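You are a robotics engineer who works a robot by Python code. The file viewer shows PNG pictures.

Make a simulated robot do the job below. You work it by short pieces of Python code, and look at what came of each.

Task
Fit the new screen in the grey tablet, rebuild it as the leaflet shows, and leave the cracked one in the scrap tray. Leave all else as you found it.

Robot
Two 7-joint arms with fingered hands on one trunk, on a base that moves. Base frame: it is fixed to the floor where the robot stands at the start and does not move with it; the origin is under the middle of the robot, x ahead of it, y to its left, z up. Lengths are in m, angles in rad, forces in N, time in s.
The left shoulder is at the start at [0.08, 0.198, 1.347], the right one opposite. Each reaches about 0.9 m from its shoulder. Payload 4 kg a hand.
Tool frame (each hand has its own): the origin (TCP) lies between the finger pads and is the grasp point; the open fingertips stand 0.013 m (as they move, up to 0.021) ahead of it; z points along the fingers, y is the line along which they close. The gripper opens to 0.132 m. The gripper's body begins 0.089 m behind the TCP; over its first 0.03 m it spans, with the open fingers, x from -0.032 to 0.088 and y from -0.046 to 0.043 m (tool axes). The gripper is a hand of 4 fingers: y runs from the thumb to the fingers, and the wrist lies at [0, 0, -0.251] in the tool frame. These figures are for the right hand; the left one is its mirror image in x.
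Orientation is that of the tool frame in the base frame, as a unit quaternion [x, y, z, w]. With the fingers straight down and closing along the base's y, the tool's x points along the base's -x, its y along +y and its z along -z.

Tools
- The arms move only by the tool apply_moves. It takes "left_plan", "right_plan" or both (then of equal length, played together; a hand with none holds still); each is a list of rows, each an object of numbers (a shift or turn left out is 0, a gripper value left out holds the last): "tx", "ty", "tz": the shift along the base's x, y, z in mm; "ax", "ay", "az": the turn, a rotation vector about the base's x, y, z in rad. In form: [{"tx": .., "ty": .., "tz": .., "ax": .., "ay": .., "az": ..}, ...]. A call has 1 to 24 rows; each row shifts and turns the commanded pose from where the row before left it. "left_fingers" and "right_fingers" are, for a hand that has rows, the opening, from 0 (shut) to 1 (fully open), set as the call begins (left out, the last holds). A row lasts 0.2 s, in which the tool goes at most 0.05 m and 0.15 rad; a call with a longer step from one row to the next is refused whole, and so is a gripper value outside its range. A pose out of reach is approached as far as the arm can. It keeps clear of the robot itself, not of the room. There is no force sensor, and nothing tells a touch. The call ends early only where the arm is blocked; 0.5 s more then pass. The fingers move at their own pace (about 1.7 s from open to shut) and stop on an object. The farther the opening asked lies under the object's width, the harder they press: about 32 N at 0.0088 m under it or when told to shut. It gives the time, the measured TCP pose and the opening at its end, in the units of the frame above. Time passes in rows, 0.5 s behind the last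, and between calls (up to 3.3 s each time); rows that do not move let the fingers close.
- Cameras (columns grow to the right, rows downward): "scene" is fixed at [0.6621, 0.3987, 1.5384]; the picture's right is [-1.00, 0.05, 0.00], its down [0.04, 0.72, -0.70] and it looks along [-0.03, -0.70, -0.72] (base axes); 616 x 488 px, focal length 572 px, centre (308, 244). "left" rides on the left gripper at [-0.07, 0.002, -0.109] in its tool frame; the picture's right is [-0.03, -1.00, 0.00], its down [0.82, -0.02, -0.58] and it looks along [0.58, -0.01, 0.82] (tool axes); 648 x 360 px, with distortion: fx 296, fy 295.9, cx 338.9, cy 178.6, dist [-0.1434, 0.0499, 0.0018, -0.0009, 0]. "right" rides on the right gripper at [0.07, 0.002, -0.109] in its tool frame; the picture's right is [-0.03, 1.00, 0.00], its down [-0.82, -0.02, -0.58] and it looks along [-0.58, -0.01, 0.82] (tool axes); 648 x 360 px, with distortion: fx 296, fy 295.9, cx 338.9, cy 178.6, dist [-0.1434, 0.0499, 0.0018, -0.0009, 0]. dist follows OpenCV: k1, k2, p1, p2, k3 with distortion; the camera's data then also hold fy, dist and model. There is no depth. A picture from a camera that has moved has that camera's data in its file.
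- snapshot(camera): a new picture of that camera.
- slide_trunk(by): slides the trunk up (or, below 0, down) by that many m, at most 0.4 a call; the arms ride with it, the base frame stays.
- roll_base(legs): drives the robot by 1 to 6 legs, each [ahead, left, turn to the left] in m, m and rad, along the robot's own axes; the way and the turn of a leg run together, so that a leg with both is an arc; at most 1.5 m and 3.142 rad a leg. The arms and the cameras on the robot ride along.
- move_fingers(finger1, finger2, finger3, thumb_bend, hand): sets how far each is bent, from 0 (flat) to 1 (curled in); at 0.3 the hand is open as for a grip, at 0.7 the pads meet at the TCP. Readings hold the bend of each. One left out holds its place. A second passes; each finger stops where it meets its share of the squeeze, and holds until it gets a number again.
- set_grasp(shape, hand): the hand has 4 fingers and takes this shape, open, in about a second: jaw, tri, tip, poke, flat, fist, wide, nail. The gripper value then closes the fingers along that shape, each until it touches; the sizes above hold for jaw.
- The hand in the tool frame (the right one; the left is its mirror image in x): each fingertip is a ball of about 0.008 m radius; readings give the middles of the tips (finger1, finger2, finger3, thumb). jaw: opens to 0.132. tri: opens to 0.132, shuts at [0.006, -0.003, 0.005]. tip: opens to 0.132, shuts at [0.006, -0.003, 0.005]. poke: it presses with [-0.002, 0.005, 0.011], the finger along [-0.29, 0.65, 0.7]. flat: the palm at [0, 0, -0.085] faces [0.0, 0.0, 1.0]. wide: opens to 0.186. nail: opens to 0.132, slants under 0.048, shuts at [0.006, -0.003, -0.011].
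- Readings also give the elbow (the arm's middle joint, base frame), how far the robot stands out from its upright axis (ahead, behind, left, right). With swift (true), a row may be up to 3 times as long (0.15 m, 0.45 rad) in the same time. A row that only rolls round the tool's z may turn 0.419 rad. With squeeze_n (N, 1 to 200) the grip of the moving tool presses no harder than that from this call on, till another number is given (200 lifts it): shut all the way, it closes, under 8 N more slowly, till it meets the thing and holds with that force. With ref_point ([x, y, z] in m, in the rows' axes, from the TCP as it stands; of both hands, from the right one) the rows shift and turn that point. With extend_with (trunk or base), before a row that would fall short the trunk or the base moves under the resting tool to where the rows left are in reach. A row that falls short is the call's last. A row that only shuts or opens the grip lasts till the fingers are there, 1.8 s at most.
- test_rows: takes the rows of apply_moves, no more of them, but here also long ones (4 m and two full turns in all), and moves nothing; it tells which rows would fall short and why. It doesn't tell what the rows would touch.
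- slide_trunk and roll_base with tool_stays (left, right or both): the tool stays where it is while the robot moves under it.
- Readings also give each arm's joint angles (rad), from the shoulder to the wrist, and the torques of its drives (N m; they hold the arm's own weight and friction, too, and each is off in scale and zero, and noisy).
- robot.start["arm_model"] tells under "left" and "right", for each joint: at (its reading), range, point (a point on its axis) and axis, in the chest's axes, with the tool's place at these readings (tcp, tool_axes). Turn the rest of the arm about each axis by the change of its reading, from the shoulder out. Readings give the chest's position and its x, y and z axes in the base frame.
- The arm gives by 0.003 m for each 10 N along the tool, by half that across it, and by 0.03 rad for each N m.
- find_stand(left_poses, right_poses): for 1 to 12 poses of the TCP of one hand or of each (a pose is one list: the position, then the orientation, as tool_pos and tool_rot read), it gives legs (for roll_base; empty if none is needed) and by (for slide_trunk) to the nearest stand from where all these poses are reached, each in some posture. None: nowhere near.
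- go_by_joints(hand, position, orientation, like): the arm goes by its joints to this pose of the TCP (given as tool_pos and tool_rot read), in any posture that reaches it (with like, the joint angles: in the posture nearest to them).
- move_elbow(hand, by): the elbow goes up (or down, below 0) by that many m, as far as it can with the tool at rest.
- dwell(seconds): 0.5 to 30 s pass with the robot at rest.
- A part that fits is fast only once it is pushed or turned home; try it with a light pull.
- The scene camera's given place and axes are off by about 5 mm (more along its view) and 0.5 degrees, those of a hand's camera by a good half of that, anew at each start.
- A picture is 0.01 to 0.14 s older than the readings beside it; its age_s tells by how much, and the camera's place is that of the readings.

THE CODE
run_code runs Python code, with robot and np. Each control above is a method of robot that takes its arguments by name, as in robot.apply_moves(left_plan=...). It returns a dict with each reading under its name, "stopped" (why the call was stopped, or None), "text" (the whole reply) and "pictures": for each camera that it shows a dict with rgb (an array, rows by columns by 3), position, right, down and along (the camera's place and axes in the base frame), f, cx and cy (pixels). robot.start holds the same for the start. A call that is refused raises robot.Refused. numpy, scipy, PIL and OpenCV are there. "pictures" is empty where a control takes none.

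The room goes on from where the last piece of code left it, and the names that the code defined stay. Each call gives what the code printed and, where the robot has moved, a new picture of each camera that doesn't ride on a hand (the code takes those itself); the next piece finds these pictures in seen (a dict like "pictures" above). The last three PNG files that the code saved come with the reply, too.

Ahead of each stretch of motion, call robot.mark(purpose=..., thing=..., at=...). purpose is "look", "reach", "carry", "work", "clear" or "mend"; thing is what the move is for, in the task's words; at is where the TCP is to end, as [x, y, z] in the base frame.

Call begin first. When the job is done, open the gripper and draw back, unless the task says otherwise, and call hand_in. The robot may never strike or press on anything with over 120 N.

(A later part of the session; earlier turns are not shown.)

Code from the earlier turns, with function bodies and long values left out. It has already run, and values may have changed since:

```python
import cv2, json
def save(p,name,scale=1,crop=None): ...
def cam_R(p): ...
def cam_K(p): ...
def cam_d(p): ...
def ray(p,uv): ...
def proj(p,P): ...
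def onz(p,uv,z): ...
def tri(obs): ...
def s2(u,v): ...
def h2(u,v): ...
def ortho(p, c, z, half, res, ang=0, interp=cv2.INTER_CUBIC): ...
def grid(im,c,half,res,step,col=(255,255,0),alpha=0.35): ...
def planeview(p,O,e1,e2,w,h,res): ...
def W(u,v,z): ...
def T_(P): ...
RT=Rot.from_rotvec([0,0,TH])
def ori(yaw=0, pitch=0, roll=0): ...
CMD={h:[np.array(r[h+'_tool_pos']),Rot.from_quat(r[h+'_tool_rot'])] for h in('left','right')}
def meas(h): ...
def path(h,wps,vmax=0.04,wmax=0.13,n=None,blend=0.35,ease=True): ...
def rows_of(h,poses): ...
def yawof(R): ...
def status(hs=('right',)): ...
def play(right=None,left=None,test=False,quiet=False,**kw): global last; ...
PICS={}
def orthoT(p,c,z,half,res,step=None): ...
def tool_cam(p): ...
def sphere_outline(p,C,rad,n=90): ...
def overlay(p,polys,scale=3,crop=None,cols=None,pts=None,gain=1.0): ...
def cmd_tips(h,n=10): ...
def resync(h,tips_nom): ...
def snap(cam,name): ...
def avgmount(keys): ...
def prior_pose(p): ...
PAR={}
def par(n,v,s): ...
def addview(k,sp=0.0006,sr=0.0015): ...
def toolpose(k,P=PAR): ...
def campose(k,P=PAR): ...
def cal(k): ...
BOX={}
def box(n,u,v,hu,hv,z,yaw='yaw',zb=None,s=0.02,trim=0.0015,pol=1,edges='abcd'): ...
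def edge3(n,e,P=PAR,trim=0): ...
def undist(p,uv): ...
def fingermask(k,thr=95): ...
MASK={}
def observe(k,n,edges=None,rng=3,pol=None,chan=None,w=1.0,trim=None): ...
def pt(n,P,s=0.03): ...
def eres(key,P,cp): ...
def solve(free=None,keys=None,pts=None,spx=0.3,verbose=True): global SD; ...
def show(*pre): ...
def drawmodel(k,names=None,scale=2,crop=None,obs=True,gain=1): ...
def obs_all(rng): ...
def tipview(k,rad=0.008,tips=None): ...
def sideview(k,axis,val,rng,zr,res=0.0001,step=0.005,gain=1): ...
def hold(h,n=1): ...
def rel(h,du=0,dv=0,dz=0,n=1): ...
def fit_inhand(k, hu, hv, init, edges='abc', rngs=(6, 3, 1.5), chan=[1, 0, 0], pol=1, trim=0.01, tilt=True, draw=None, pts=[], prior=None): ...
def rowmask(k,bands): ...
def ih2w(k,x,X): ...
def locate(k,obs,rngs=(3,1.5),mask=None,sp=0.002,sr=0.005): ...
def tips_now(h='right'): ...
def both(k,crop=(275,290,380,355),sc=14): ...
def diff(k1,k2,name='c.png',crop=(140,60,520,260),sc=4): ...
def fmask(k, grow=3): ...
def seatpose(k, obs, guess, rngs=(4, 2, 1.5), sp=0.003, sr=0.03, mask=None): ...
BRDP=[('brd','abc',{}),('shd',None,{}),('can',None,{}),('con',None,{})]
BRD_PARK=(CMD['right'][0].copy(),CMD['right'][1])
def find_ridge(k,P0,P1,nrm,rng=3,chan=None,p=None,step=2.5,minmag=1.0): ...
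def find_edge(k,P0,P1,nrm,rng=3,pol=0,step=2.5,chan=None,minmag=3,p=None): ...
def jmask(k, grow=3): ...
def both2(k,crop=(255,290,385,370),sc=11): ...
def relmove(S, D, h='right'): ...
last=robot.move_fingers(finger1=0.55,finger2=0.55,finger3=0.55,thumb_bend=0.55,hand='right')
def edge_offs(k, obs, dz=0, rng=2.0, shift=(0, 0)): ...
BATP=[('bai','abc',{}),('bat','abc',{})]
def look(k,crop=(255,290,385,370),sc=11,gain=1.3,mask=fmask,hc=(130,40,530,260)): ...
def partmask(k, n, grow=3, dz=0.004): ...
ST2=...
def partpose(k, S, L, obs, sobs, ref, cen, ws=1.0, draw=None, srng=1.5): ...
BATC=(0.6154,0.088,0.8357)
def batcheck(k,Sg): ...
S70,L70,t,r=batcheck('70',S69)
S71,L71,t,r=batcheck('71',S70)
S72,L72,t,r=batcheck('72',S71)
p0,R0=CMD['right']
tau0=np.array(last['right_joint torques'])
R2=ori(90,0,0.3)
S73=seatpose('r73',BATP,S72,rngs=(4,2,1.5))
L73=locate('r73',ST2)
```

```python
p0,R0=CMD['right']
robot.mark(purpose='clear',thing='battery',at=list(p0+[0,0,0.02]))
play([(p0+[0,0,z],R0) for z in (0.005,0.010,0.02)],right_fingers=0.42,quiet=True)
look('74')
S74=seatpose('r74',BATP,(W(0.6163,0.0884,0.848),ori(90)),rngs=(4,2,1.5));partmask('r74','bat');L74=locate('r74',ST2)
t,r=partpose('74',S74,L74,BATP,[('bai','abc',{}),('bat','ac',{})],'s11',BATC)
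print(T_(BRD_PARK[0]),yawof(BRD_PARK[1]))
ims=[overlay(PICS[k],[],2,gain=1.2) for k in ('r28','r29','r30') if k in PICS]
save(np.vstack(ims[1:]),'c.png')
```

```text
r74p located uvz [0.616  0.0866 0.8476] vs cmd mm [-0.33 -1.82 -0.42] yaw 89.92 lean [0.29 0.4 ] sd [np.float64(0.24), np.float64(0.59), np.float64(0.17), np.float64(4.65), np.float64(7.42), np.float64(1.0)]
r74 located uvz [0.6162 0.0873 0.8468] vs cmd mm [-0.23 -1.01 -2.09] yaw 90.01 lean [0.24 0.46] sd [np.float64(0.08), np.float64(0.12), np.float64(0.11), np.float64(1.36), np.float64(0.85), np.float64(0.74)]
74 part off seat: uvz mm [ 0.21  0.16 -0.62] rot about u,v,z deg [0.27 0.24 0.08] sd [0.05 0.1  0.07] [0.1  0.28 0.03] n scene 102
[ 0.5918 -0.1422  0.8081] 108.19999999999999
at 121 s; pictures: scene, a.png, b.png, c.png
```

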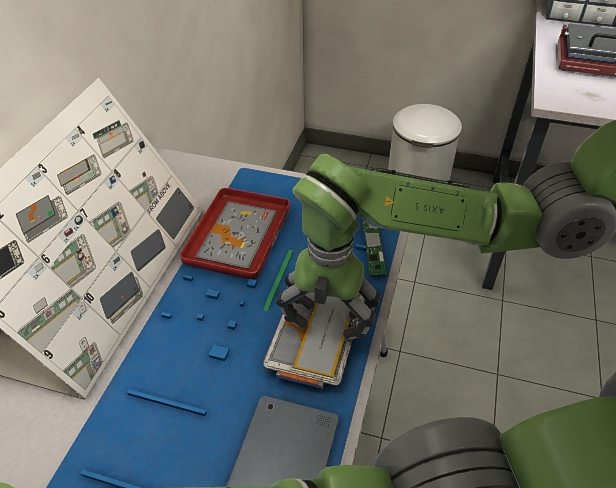

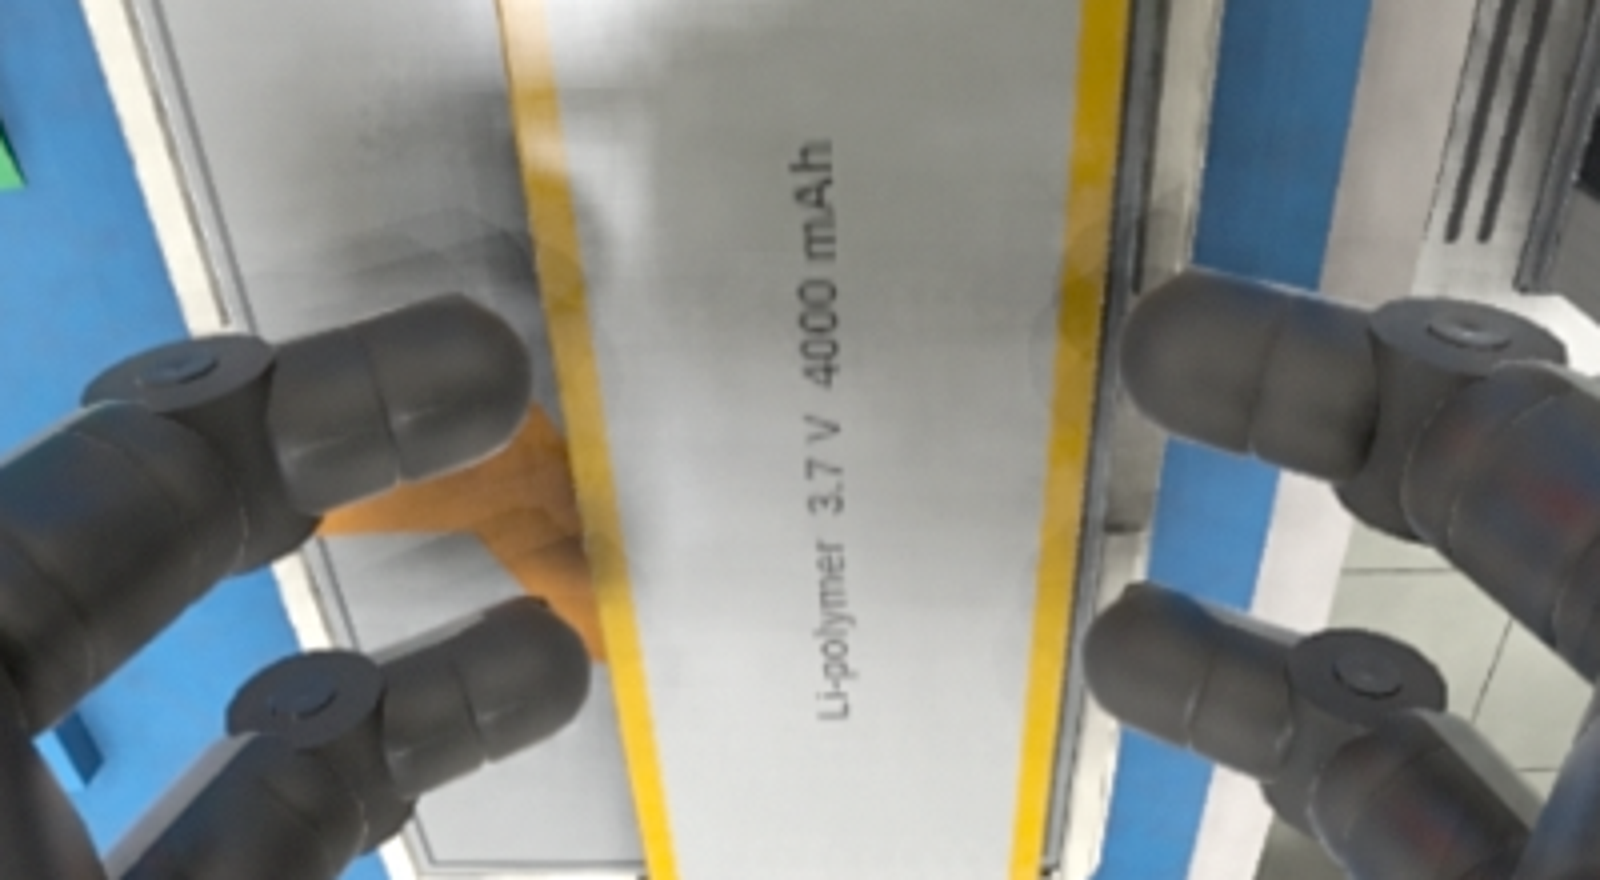

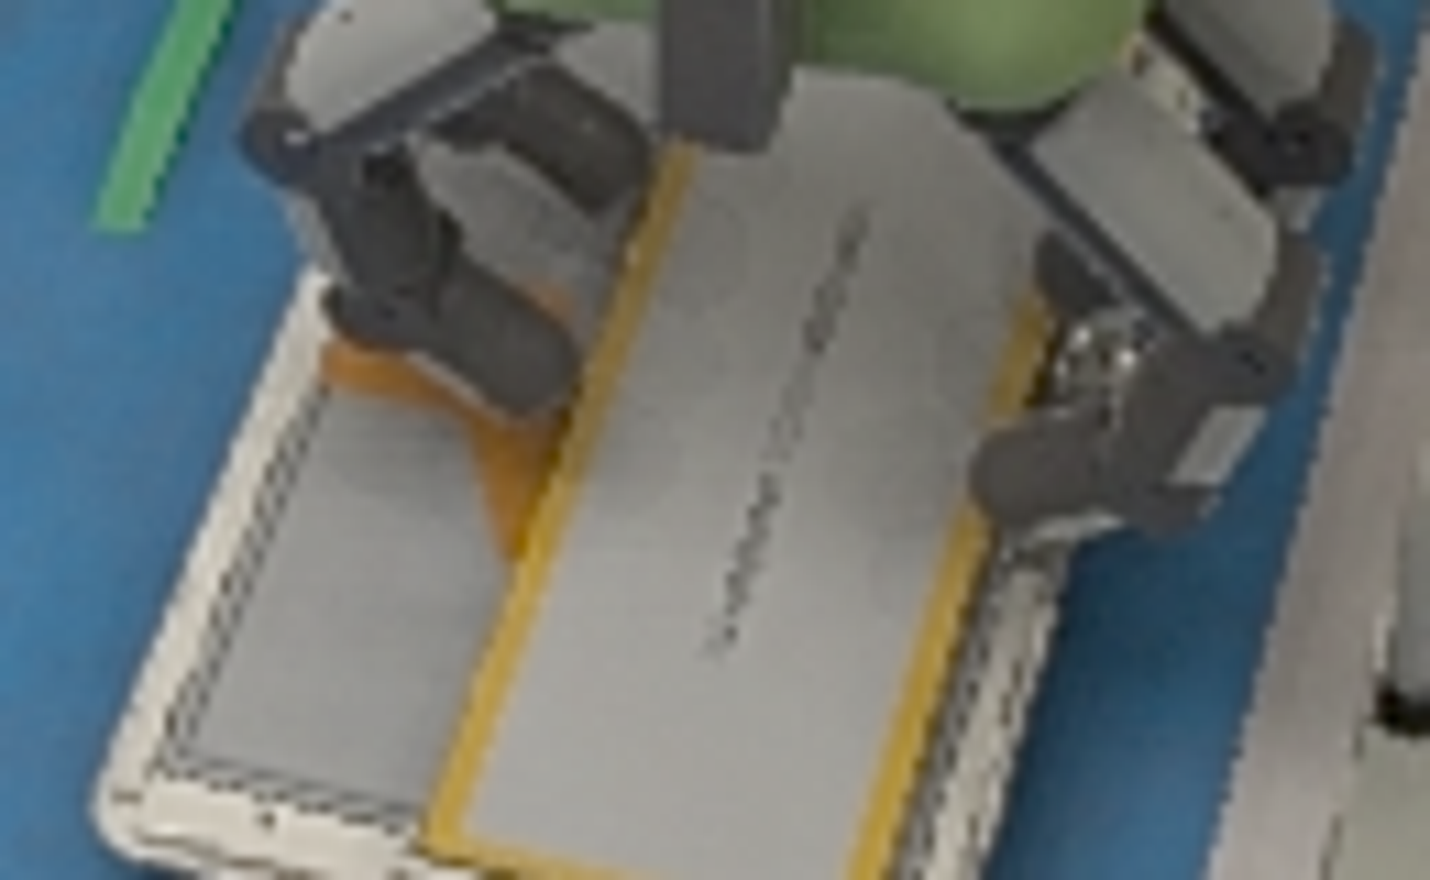

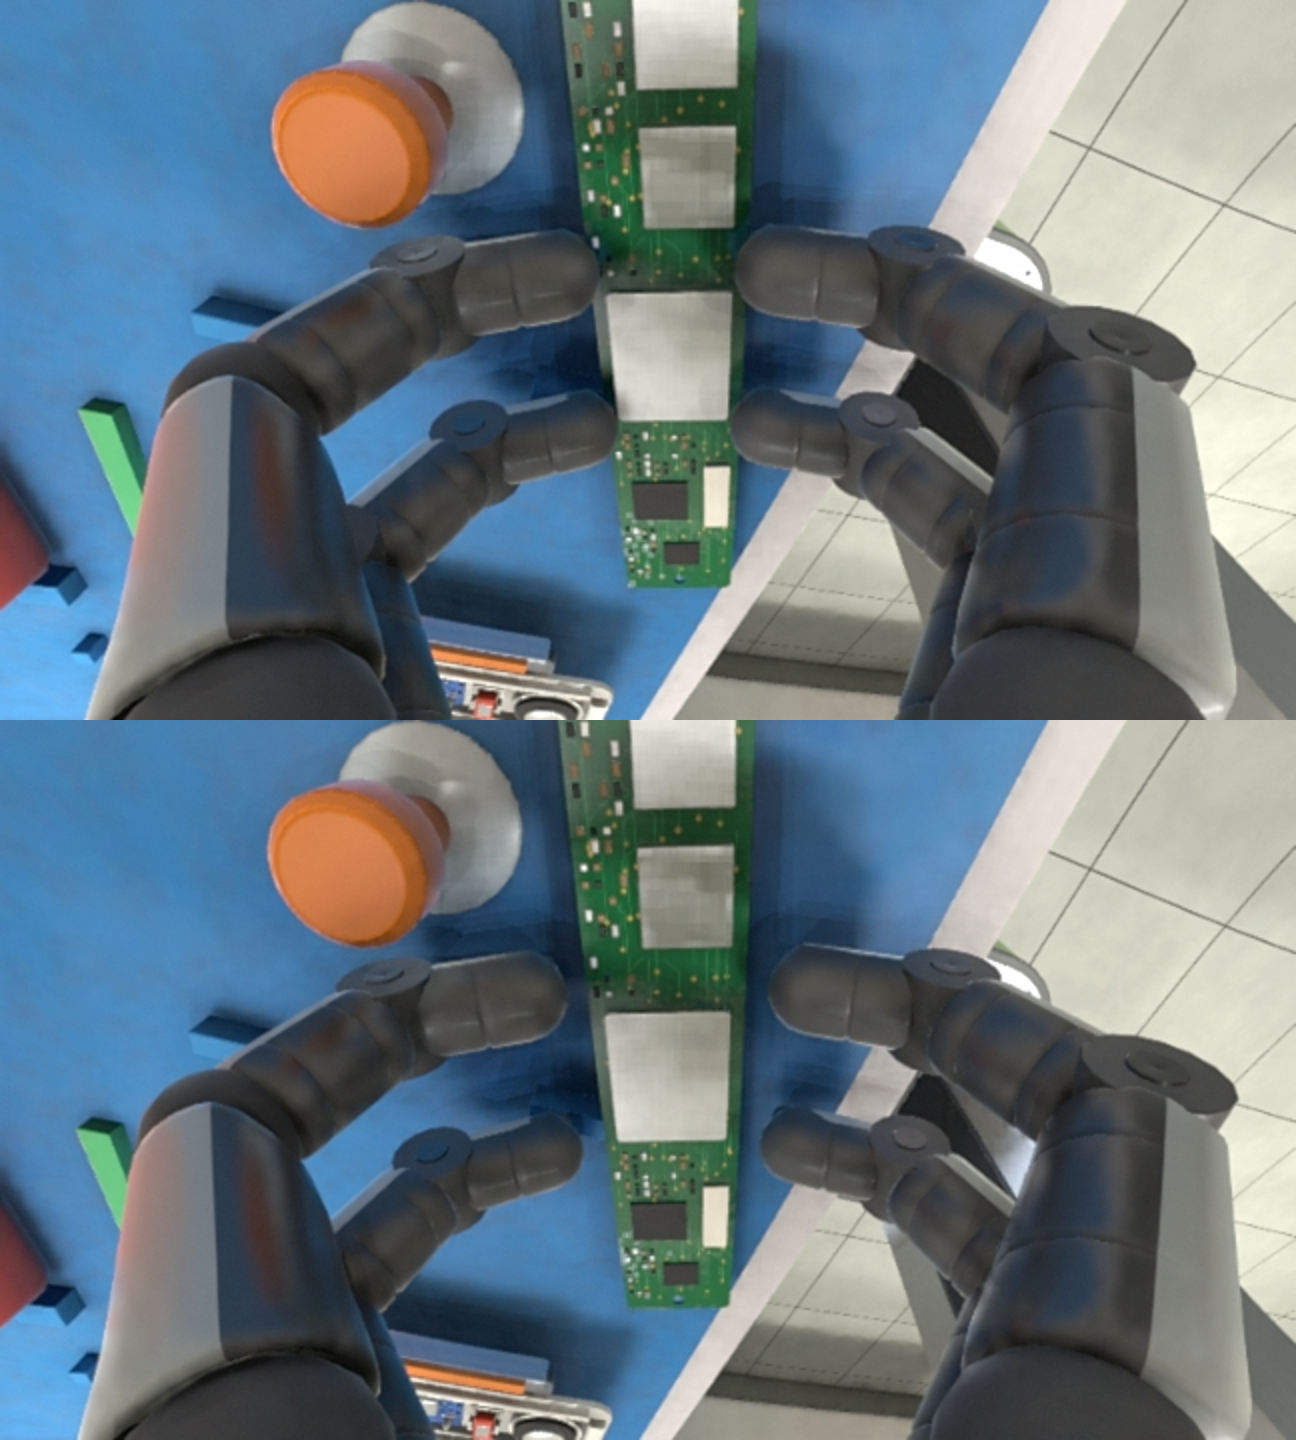

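```python
def around(k,P,half=14,sc=14,gain=1.0,marks=()):
    p=cal(k);c=proj(p,np.array([P]))[0];x,y=int(round(c[0])),int(round(c[1]))
    pts=[proj(p,np.array([m]))[0] for m in marks]
    im=overlay(p,[],sc,(x-half,y-half,x+half,y+half),gain=gain,pts=pts if len(pts) else None)
    cv2.putText(im,k,(5,20),0,0.7,(255,0,0),2);return im
P1=W(0.667,0.169,0.8325);P2=W(0.675,0.006,0.8325)
row1=np.hstack([around(k,P1,gain=0.6) for k in ('r74','r56','r31','r25')])
row2=np.hstack([around(k,P1,half=7,sc=28,gain=0.7) for k in ('s41','s11')]+[around(k,P2,half=7,sc=28,gain=0.7) for k in ('s41','s11')])
row3=np.hstack([around('r11',P1,gain=0.8),around('r11',P2,gain=0.8),around('r23',P1,gain=0.8),around('r32',P1,gain=0.6)])
save(np.vstack([row1,row2,row3]),'a.png')
print({k:round(float(v),5) for k,v in PAR.items() if k.split('_')[0] in('brd','shd','can','con')})
print({k:BOX[k] for k in ('brd','shd','can','con')})
```

```text
{'brd_u': 0.66642, 'brd_v': 0.08627, 'brd_hu': 0.01509, 'brd_hv': 0.08865, 'brd_z': 0.83269, 'shd_u': 0.66643, 'shd_v': 0.09162, 'shd_hu': 0.01211, 'shd_hv': 0.01614, 'shd_z': 0.83511, 'can_u': 0.66252, 'can_v': 0.05369, 'can_hu': 0.00797, 'can_hv': 0.00891, 'can_z': 0.83477, 'con_u': 0.65642, 'con_v': 0.13379, 'con_hu': 0.00315, 'con_hv': 0.01117, 'con_z': 0.83477}
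{'brd': {'z': 'brd_z', 'yaw': 'yaw', 'zb': None, 'trim': 0.005, 'pol': -1, 'edges': 'abcd', 'chan': [1, 0, 0]}, 'shd': {'z': 'shd_z', 'yaw': 'yaw', 'zb': None, 'trim': 0.002, 'pol': 1, 'edges': 'abcd', 'chan': [1, 0, 0]}, 'can': {'z': 'can_z', 'yaw': 'yaw', 'zb': None, 'trim': 0.002, 'pol': 1, 'edges': 'abcd', 'chan': [1, 0, 0]}, 'con': {'z': 'con_z', 'yaw': 'yaw', 'zb': None, 'trim': 0.001, 'pol': 1, 'edges': 'abcd', 'chan': [1, 0, 0]}}
at 121 s; pictures: a.png
```

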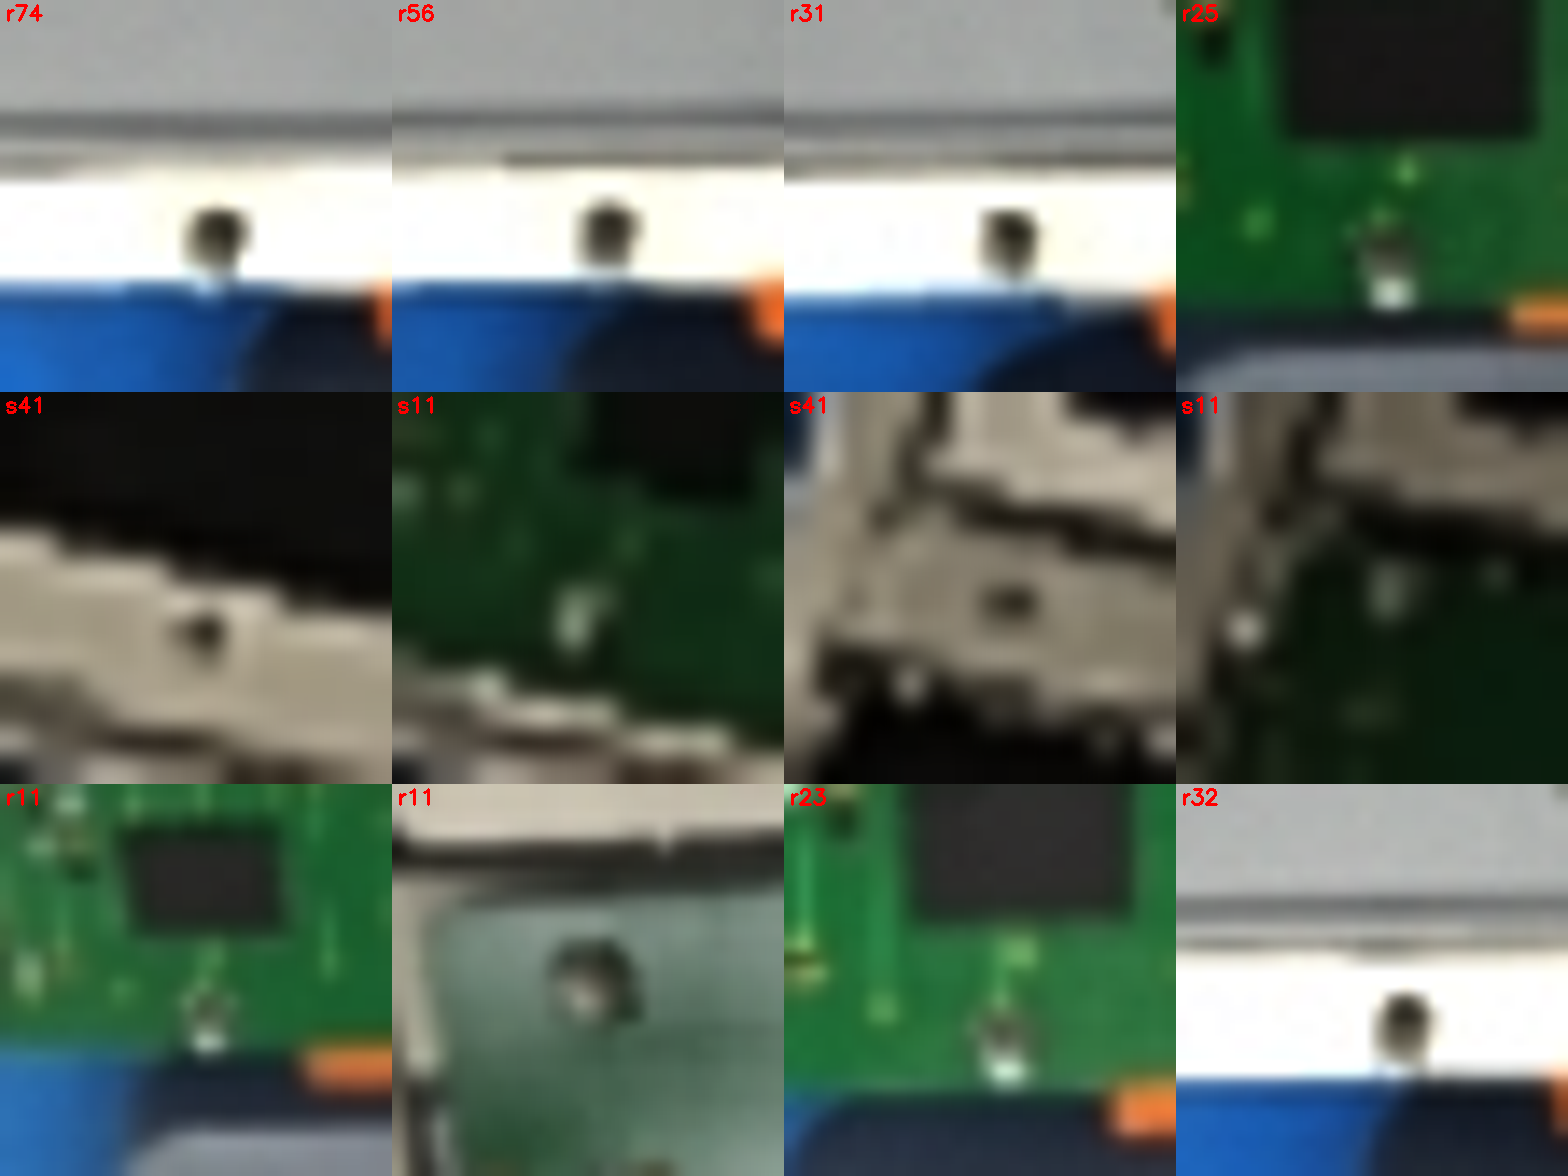

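```python
p0,R0=CMD['right']
Rb=BRD_PARK[1];ub=T_(BRD_PARK[0])
robot.mark(purpose='reach',thing='main board',at=list(BRD_PARK[0]))
pl=path('right',[(W(0.614,0.06,0.872),R0),(W(ub[0],ub[1]+0.005,0.868),Rb),(W(ub[0],ub[1],0.845),Rb),(W(ub[0],ub[1],0.82),Rb)],vmax=0.035)
print(len(pl))
play(pl,right_fingers=0.235)
look('75',crop=(310,180,420,290),sc=10)
S75=seatpose('r75',BRDP,(W(0.6665,0.0879,0.828+0.012),ori(90.3)),rngs=(6,3,1.5))
print('TCP over board top',(S75[0][2]-0.8327)*1e3)
save(drawmodel('r75p',['brd','shd','can','con'],scale=3,crop=(130,0,530,330)),'c.png')
print(tips_now()*1000)
```

```text
10
right uvz [ 0.5913 -0.1421  0.8184] err mm [-0.4292  0.052  -1.6   ] yaw 108.07 lean [ 0.   -0.26] rot err [-0.26 -0.   -0.13] w 0.0305 bend [0.65, 0.65, 0.65, 0.5]
   q [0.375, -0.531, 0.815, 1.449, 2.393, 2.149, -1.442] tau [0.07, 6.82, 13.48, 5.41, 0.06, -0.06, 0.07] elbow [ 0.3065 -0.0307  1.0576]
   t 123.6 stopped None
r75p located uvz [0.6664 0.0895 0.8392] vs cmd mm [-0.12  1.55 -0.85] yaw 90.20 lean [-0.48 -0.2 ] sd [np.float64(0.06), np.float64(0.08), np.float64(0.2), np.float64(3.98), np.float64(8.91), np.float64(0.96)]
TCP over board top 6.454569272126176
[[ 17.6293  23.8842 -10.1   ]
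 [-18.3775  23.8126 -10.1   ]
 [-18.3804 -22.1943 -10.1   ]
 [ 17.6263 -22.1227  -9.2   ]]
at 124 s; pictures: scene, a.png, b.png, c.png
```

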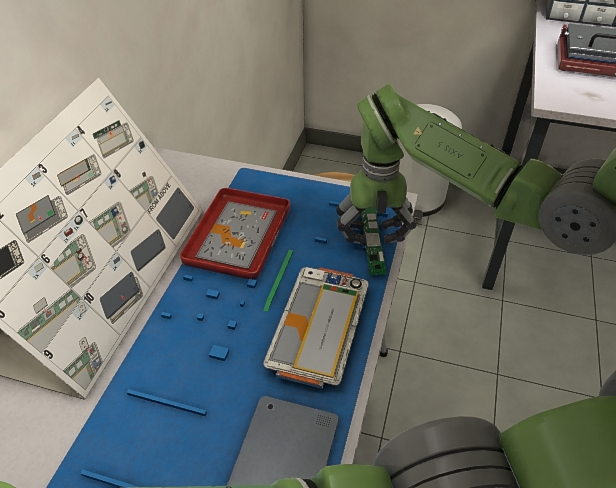

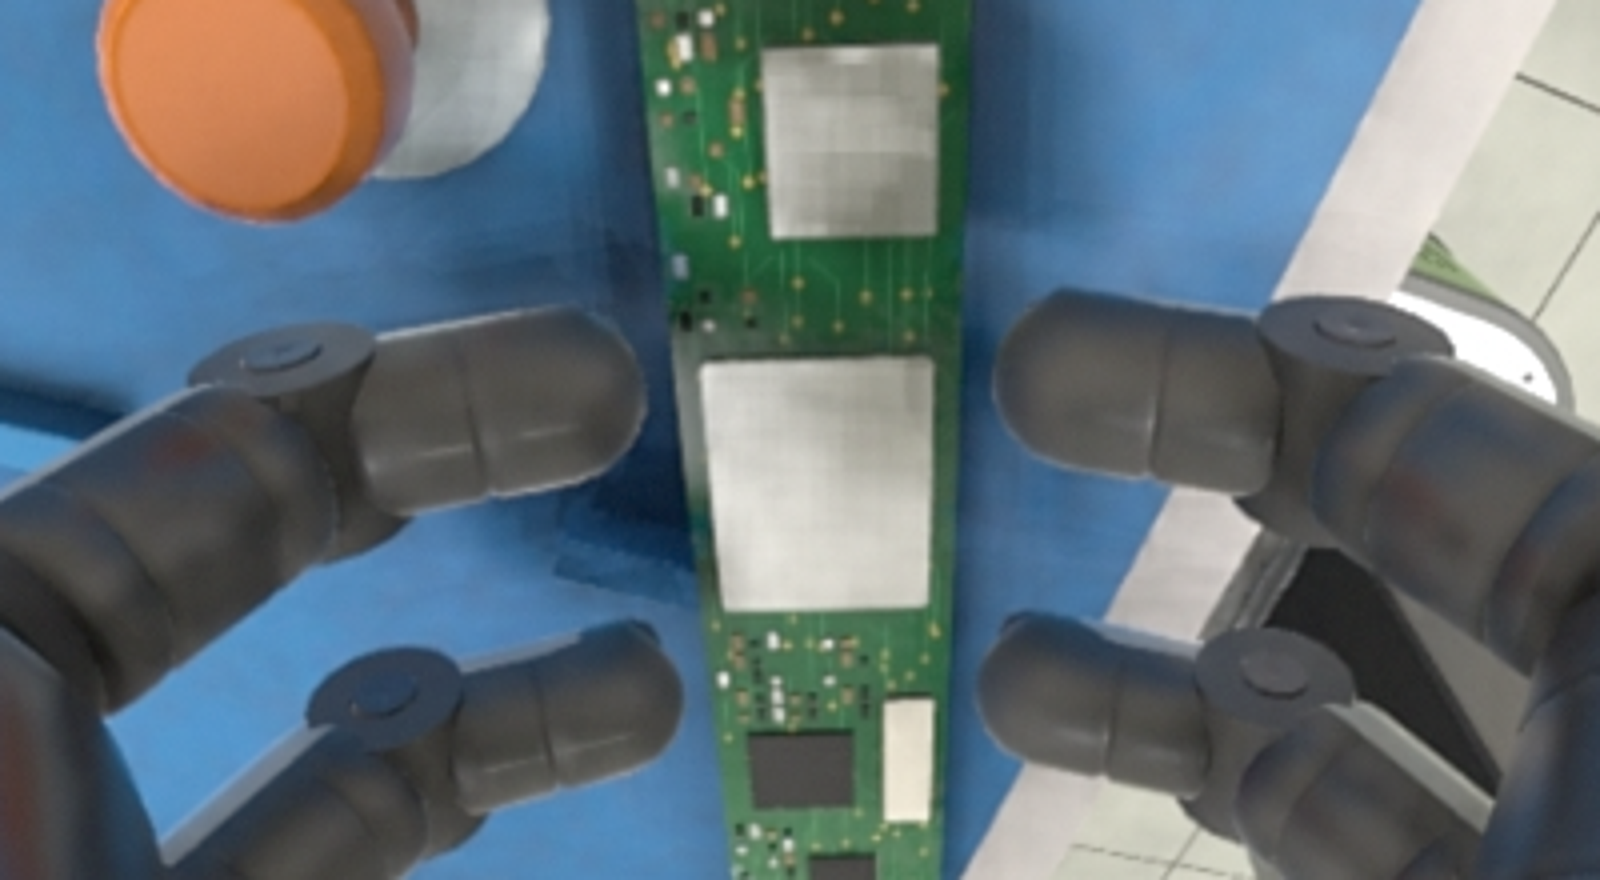

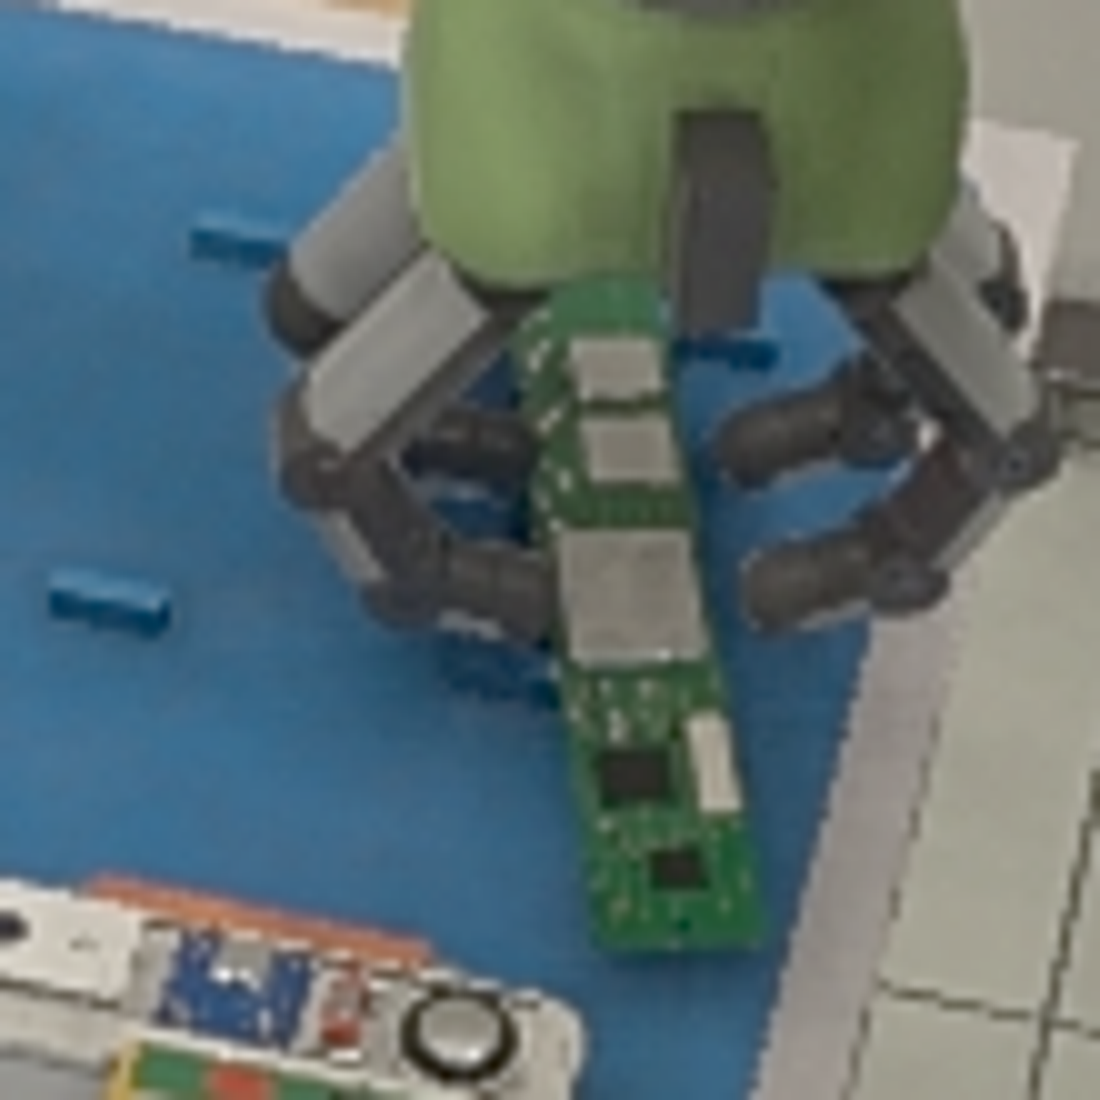

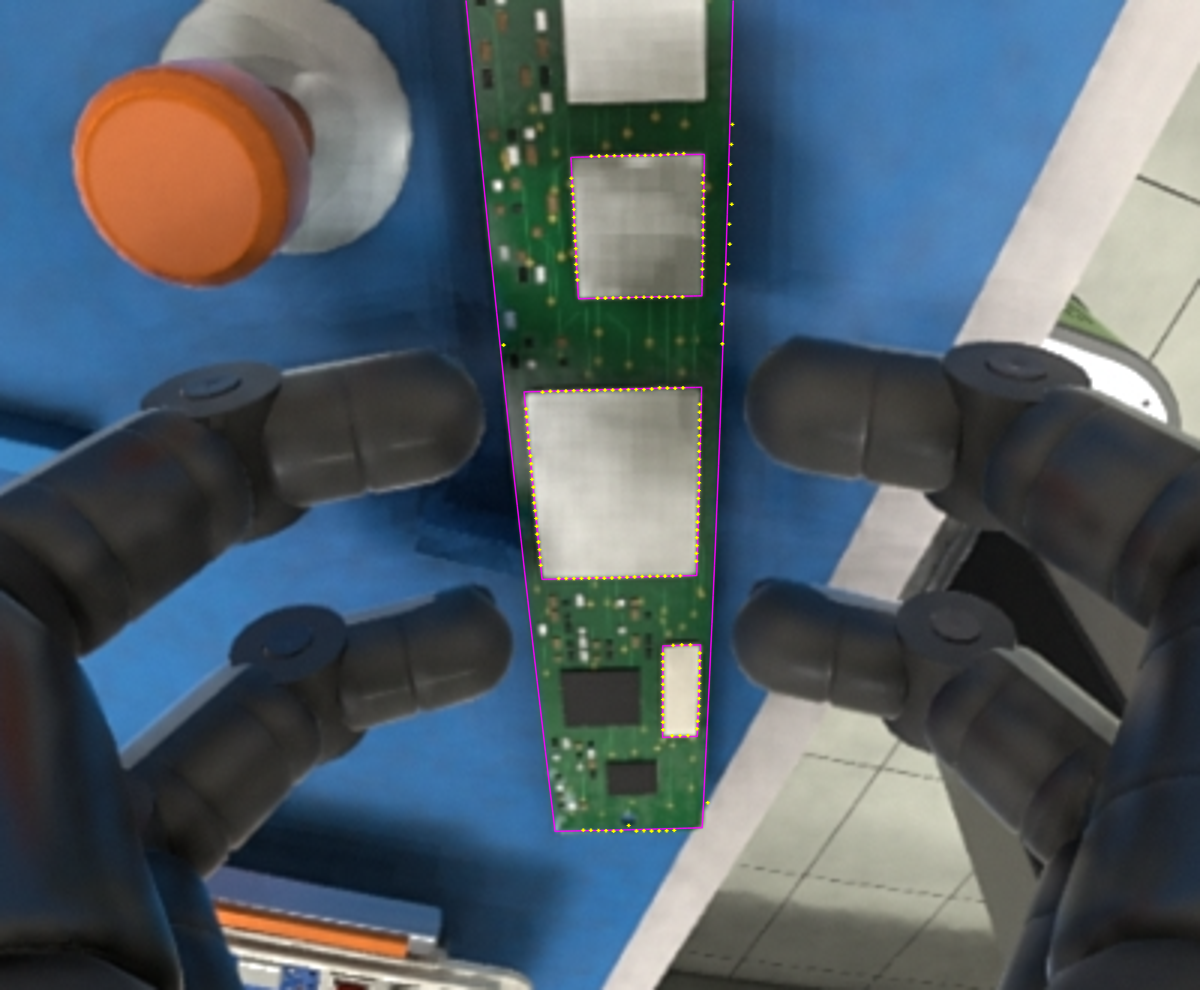

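```python
BRDP2=[('brd','abc',{'chan':[0,1,-1],'pol':1}),('shd',None,{}),('can',None,{}),('con',None,{})]
S75=seatpose('r75',BRDP2,S75,rngs=(2,1.5))
for k,g in (('r29',0.828),('r30',0.8275)):
    if k not in MASK: fmask(k)
    S=seatpose(k,BRDP2,(W(0.6665,0.0879,g),ori(90.3)),rngs=(3,1.5))
p0,R0=CMD['right']
Rw=ori(108.2)*ori(90).inv()
d=Rw.apply(W(0.0004,-0.0012,0))
R1=ori(108.25,0.1,0.1)
dz=0.8276-S75[0][2];print(dz)
play([(p0+d+[0,0,dz*s],R1) for s in (0.45,0.8,1)])
look('76',crop=(310,180,420,290),sc=10)
S76=seatpose('r76',BRDP2,(W(0.6667,0.0882,0.8276),ori(90.3)),rngs=(4,2,1.5))
print('TCP over board top',(S76[0][2]-0.8327)*1e3)
print(tips_now()*1000)
```

```text
r75p located uvz [0.6664 0.0894 0.8392] vs cmd mm [ 0.05 -0.02  0.02] yaw 90.15 lean [-1.22 -0.3 ] sd [np.float64(0.06), np.float64(0.07), np.float64(0.17), np.float64(3.38), np.float64(8.06), np.float64(0.78)]
r29p located uvz [0.6665 0.0879 0.828 ] vs cmd mm [0. 0. 0.] yaw 90.30 lean [0. 0.] sd [np.float64(3.0), np.float64(3.0), np.float64(3.0), np.float64(30.0), np.float64(30.0), np.float64(30.0)]
r30p located uvz [0.6661 0.0879 0.8279] vs cmd mm [-0.42  0.05  0.39] yaw 90.22 lean [-0.93 -0.26] sd [np.float64(0.05), np.float64(0.08), np.float64(0.15), np.float64(2.92), np.float64(7.21), np.float64(0.76)]
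-0.011573902010628356
right uvz [ 0.5922 -0.1438  0.8071] err mm [-0.2759 -0.6286 -1.3261] yaw 108.07 lean [ 0.   -0.26] rot err [-0.36  0.1  -0.18] w 0.0305 bend [0.65, 0.65, 0.66, 0.5]
   q [0.379, -0.51, 0.784, 1.431, 2.419, 2.107, -1.419] tau [0.69, 7.72, 13.12, 4.85, -0.06, -0.14, 0.04] elbow [ 0.304  -0.0286  1.0534]
   t 124.5 stopped None
r76p located uvz [0.6668 0.0877 0.8281] vs cmd mm [ 0.07 -0.5   0.47] yaw 90.15 lean [-1.18 -0.33] sd [np.float64(0.05), np.float64(0.08), np.float64(0.15), np.float64(2.96), np.float64(7.25), np.float64(0.73)]
TCP over board top -4.626456592113581
[[ 17.6919  23.9552  -9.9464]
 [-18.3147  23.8522  -9.9062]
 [-18.3778 -22.1536 -10.1047]
 [ 17.6299 -22.0485  -9.1449]]
at 124 s; pictures: scene, a.png, b.png
```

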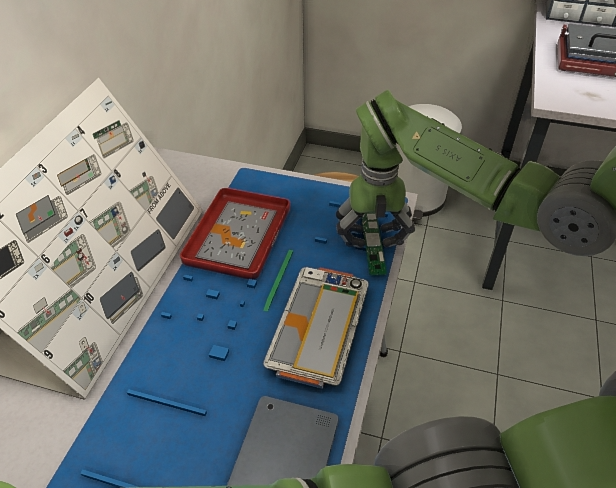

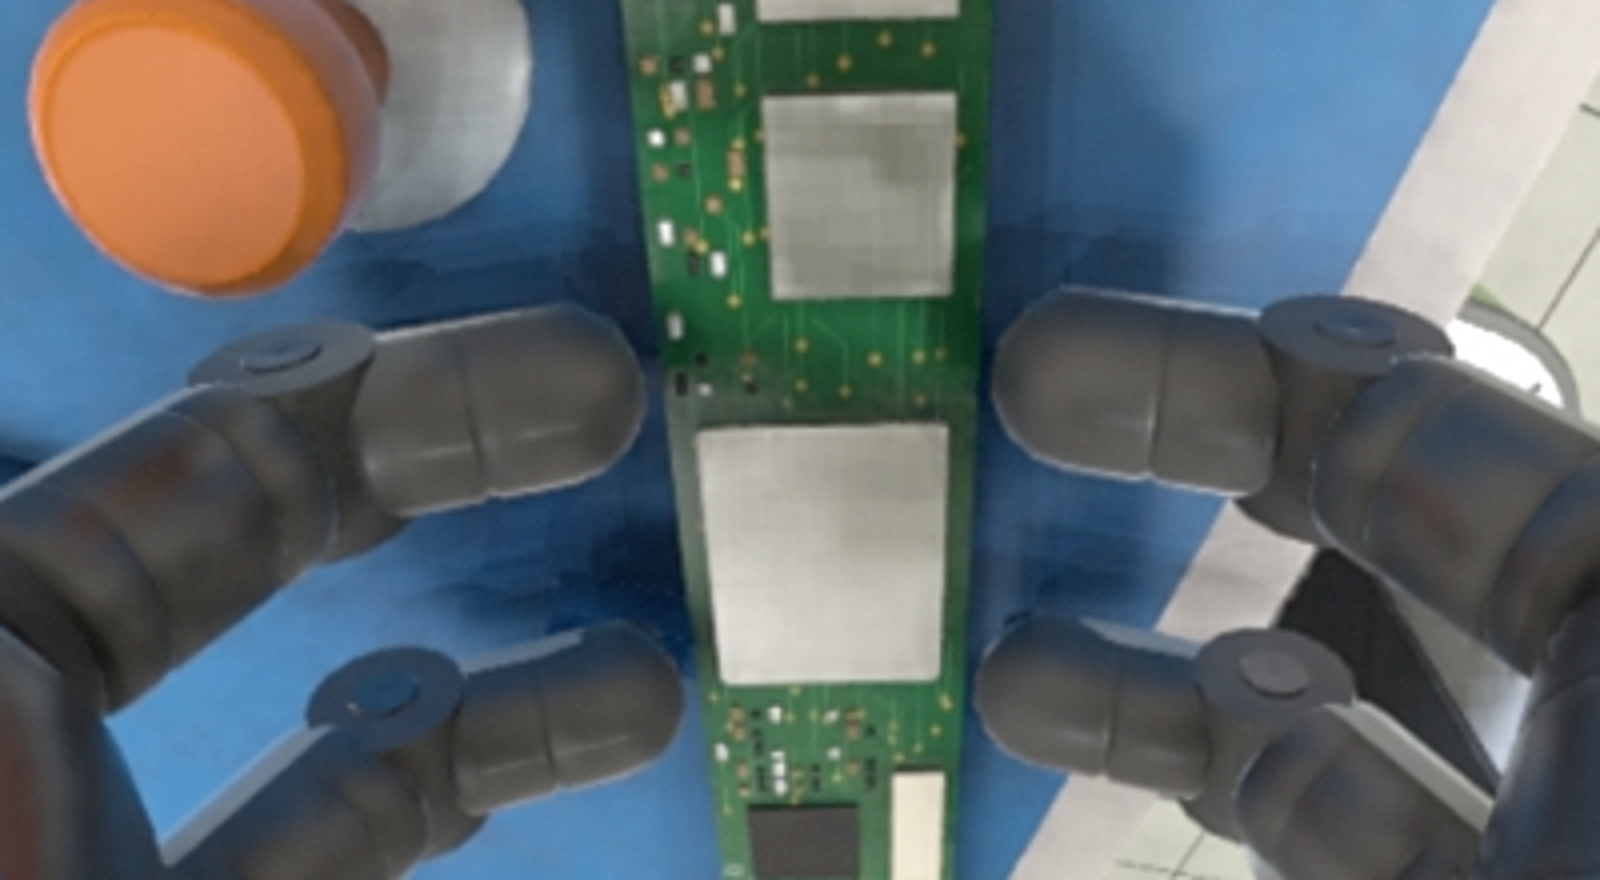

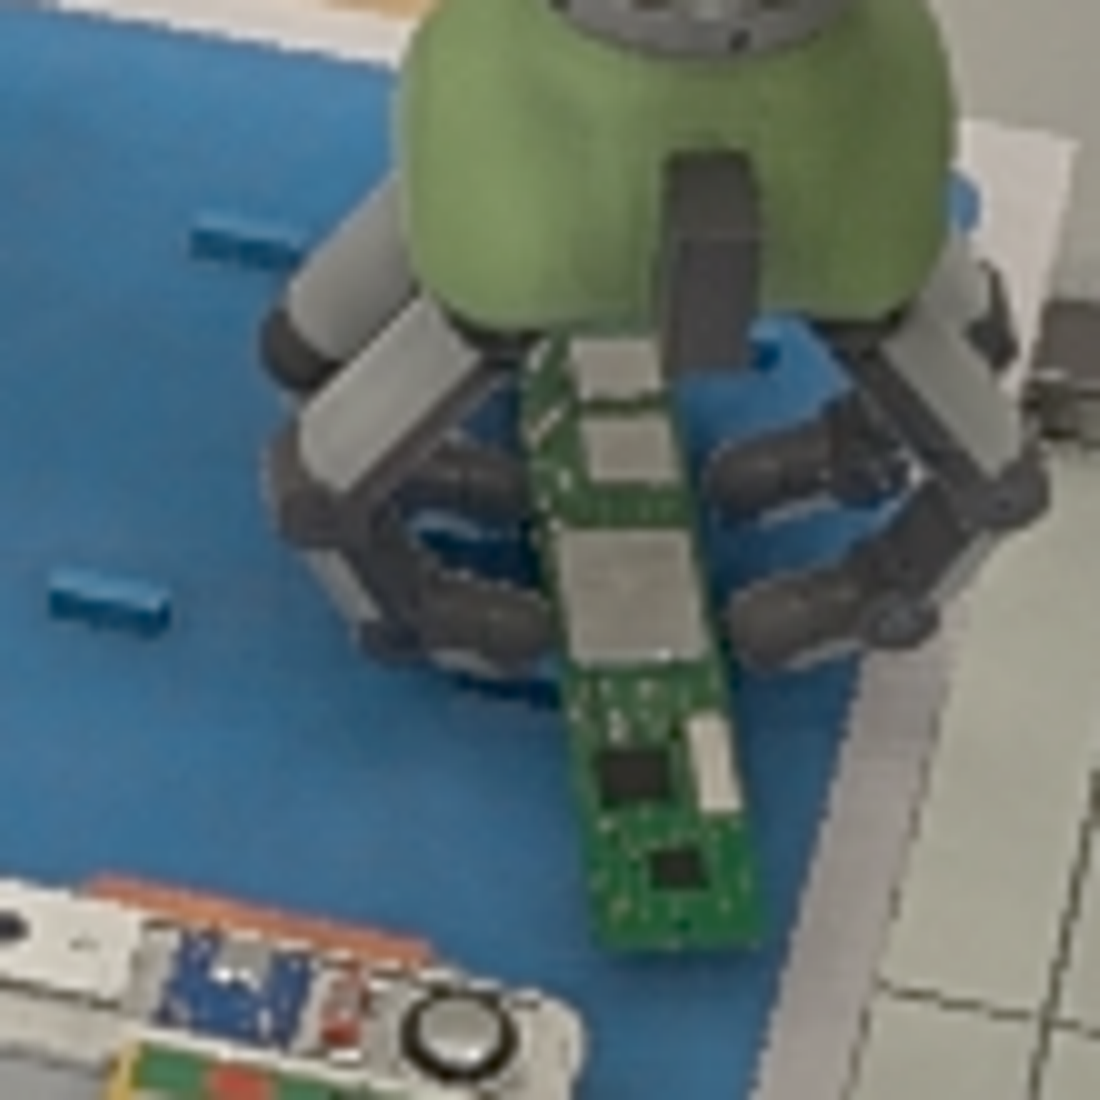

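```python
play(rel('right',0,0,-0.0009,1))
look('77',crop=(310,180,420,290),sc=10)
S77=seatpose('r77',BRDP,S76,rngs=(3,1.5))
print('TCP over board top',(S77[0][2]-0.8327)*1e3)
for k in ('r25','r26','r27','r28'):
    fmask(k);tp,tR=toolpose(k)
    print(k,'was located',T_(tp),np.degrees(RT.inv().apply(tR@[0,0,1])[:2]).round(2))
    S=seatpose(k,BRDP,(W(0.6665,0.0879,0.8278),ori(90.3)),rngs=(3,1.5))
print(tips_now()*1000)
```

```text
right uvz [ 0.5922 -0.1438  0.8071] err mm [-0.2759 -0.6286 -0.4261] yaw 108.07 lean [ 0.   -0.26] rot err [-0.36  0.1  -0.18] w 0.0305 bend [0.65, 0.65, 0.66, 0.5]
   q [0.379, -0.51, 0.784, 1.433, 2.419, 2.105, -1.419] tau [0.29, 6.58, 13.38, 5.47, 0.02, -0.03, -0.02] elbow [ 0.304  -0.0286  1.0534]
   t 124.7 stopped None
r77p located uvz [0.6668 0.0877 0.828 ] vs cmd mm [ 0.06  0.03 -0.08] yaw 90.19 lean [-0.83 -0.25] sd [np.float64(0.06), np.float64(0.1), np.float64(0.18), np.float64(3.46), np.float64(8.17), np.float64(0.89)]
TCP over board top -4.710187756628459
r25 was located [0.6667 0.088  0.8275] [-0.01  0.05]
r25p located uvz [0.6667 0.088  0.8275] vs cmd mm [ 0.22  0.09 -0.32] yaw 90.19 lean [-0.19  0.06] sd [np.float64(0.06), np.float64(0.09), np.float64(0.15), np.float64(2.88), np.float64(7.19), np.float64(0.75)]
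r26 was located [0.6668 0.0879 0.8276] [0.24 0.08]
r26p located uvz [0.6668 0.0879 0.8276] vs cmd mm [ 0.3  -0.01 -0.21] yaw 90.14 lean [-0.03 -0.01] sd [np.float64(0.06), np.float64(0.09), np.float64(0.15), np.float64(2.9), np.float64(7.82), np.float64(0.76)]
r27 was located [0.6658 0.0873 0.8363] [-0.13 -0.01]
r27p located uvz [0.6666 0.0879 0.828 ] vs cmd mm [ 0.06 -0.04  0.2 ] yaw 90.29 lean [ 0.29 -0.09] sd [np.float64(0.06), np.float64(0.09), np.float64(0.16), np.float64(2.94), np.float64(7.58), np.float64(0.77)]
r28 was located [ 0.5897 -0.1448  0.8311] [-0.02 -0.07]
r28p located uvz [0.6665 0.0879 0.8281] vs cmd mm [-0.05 -0.03  0.33] yaw 90.27 lean [0.12 0.01] sd [np.float64(0.06), np.float64(0.09), np.float64(0.17), np.float64(3.26), np.float64(8.28), np.float64(0.83)]
[[ 17.6919  23.9552  -9.9464]
 [-18.3147  23.8522  -9.9062]
 [-18.3777 -22.1534 -10.0047]
 [ 17.6301 -22.0482  -9.0449]]
at 125 s; pictures: scene, a.png, b.png
```

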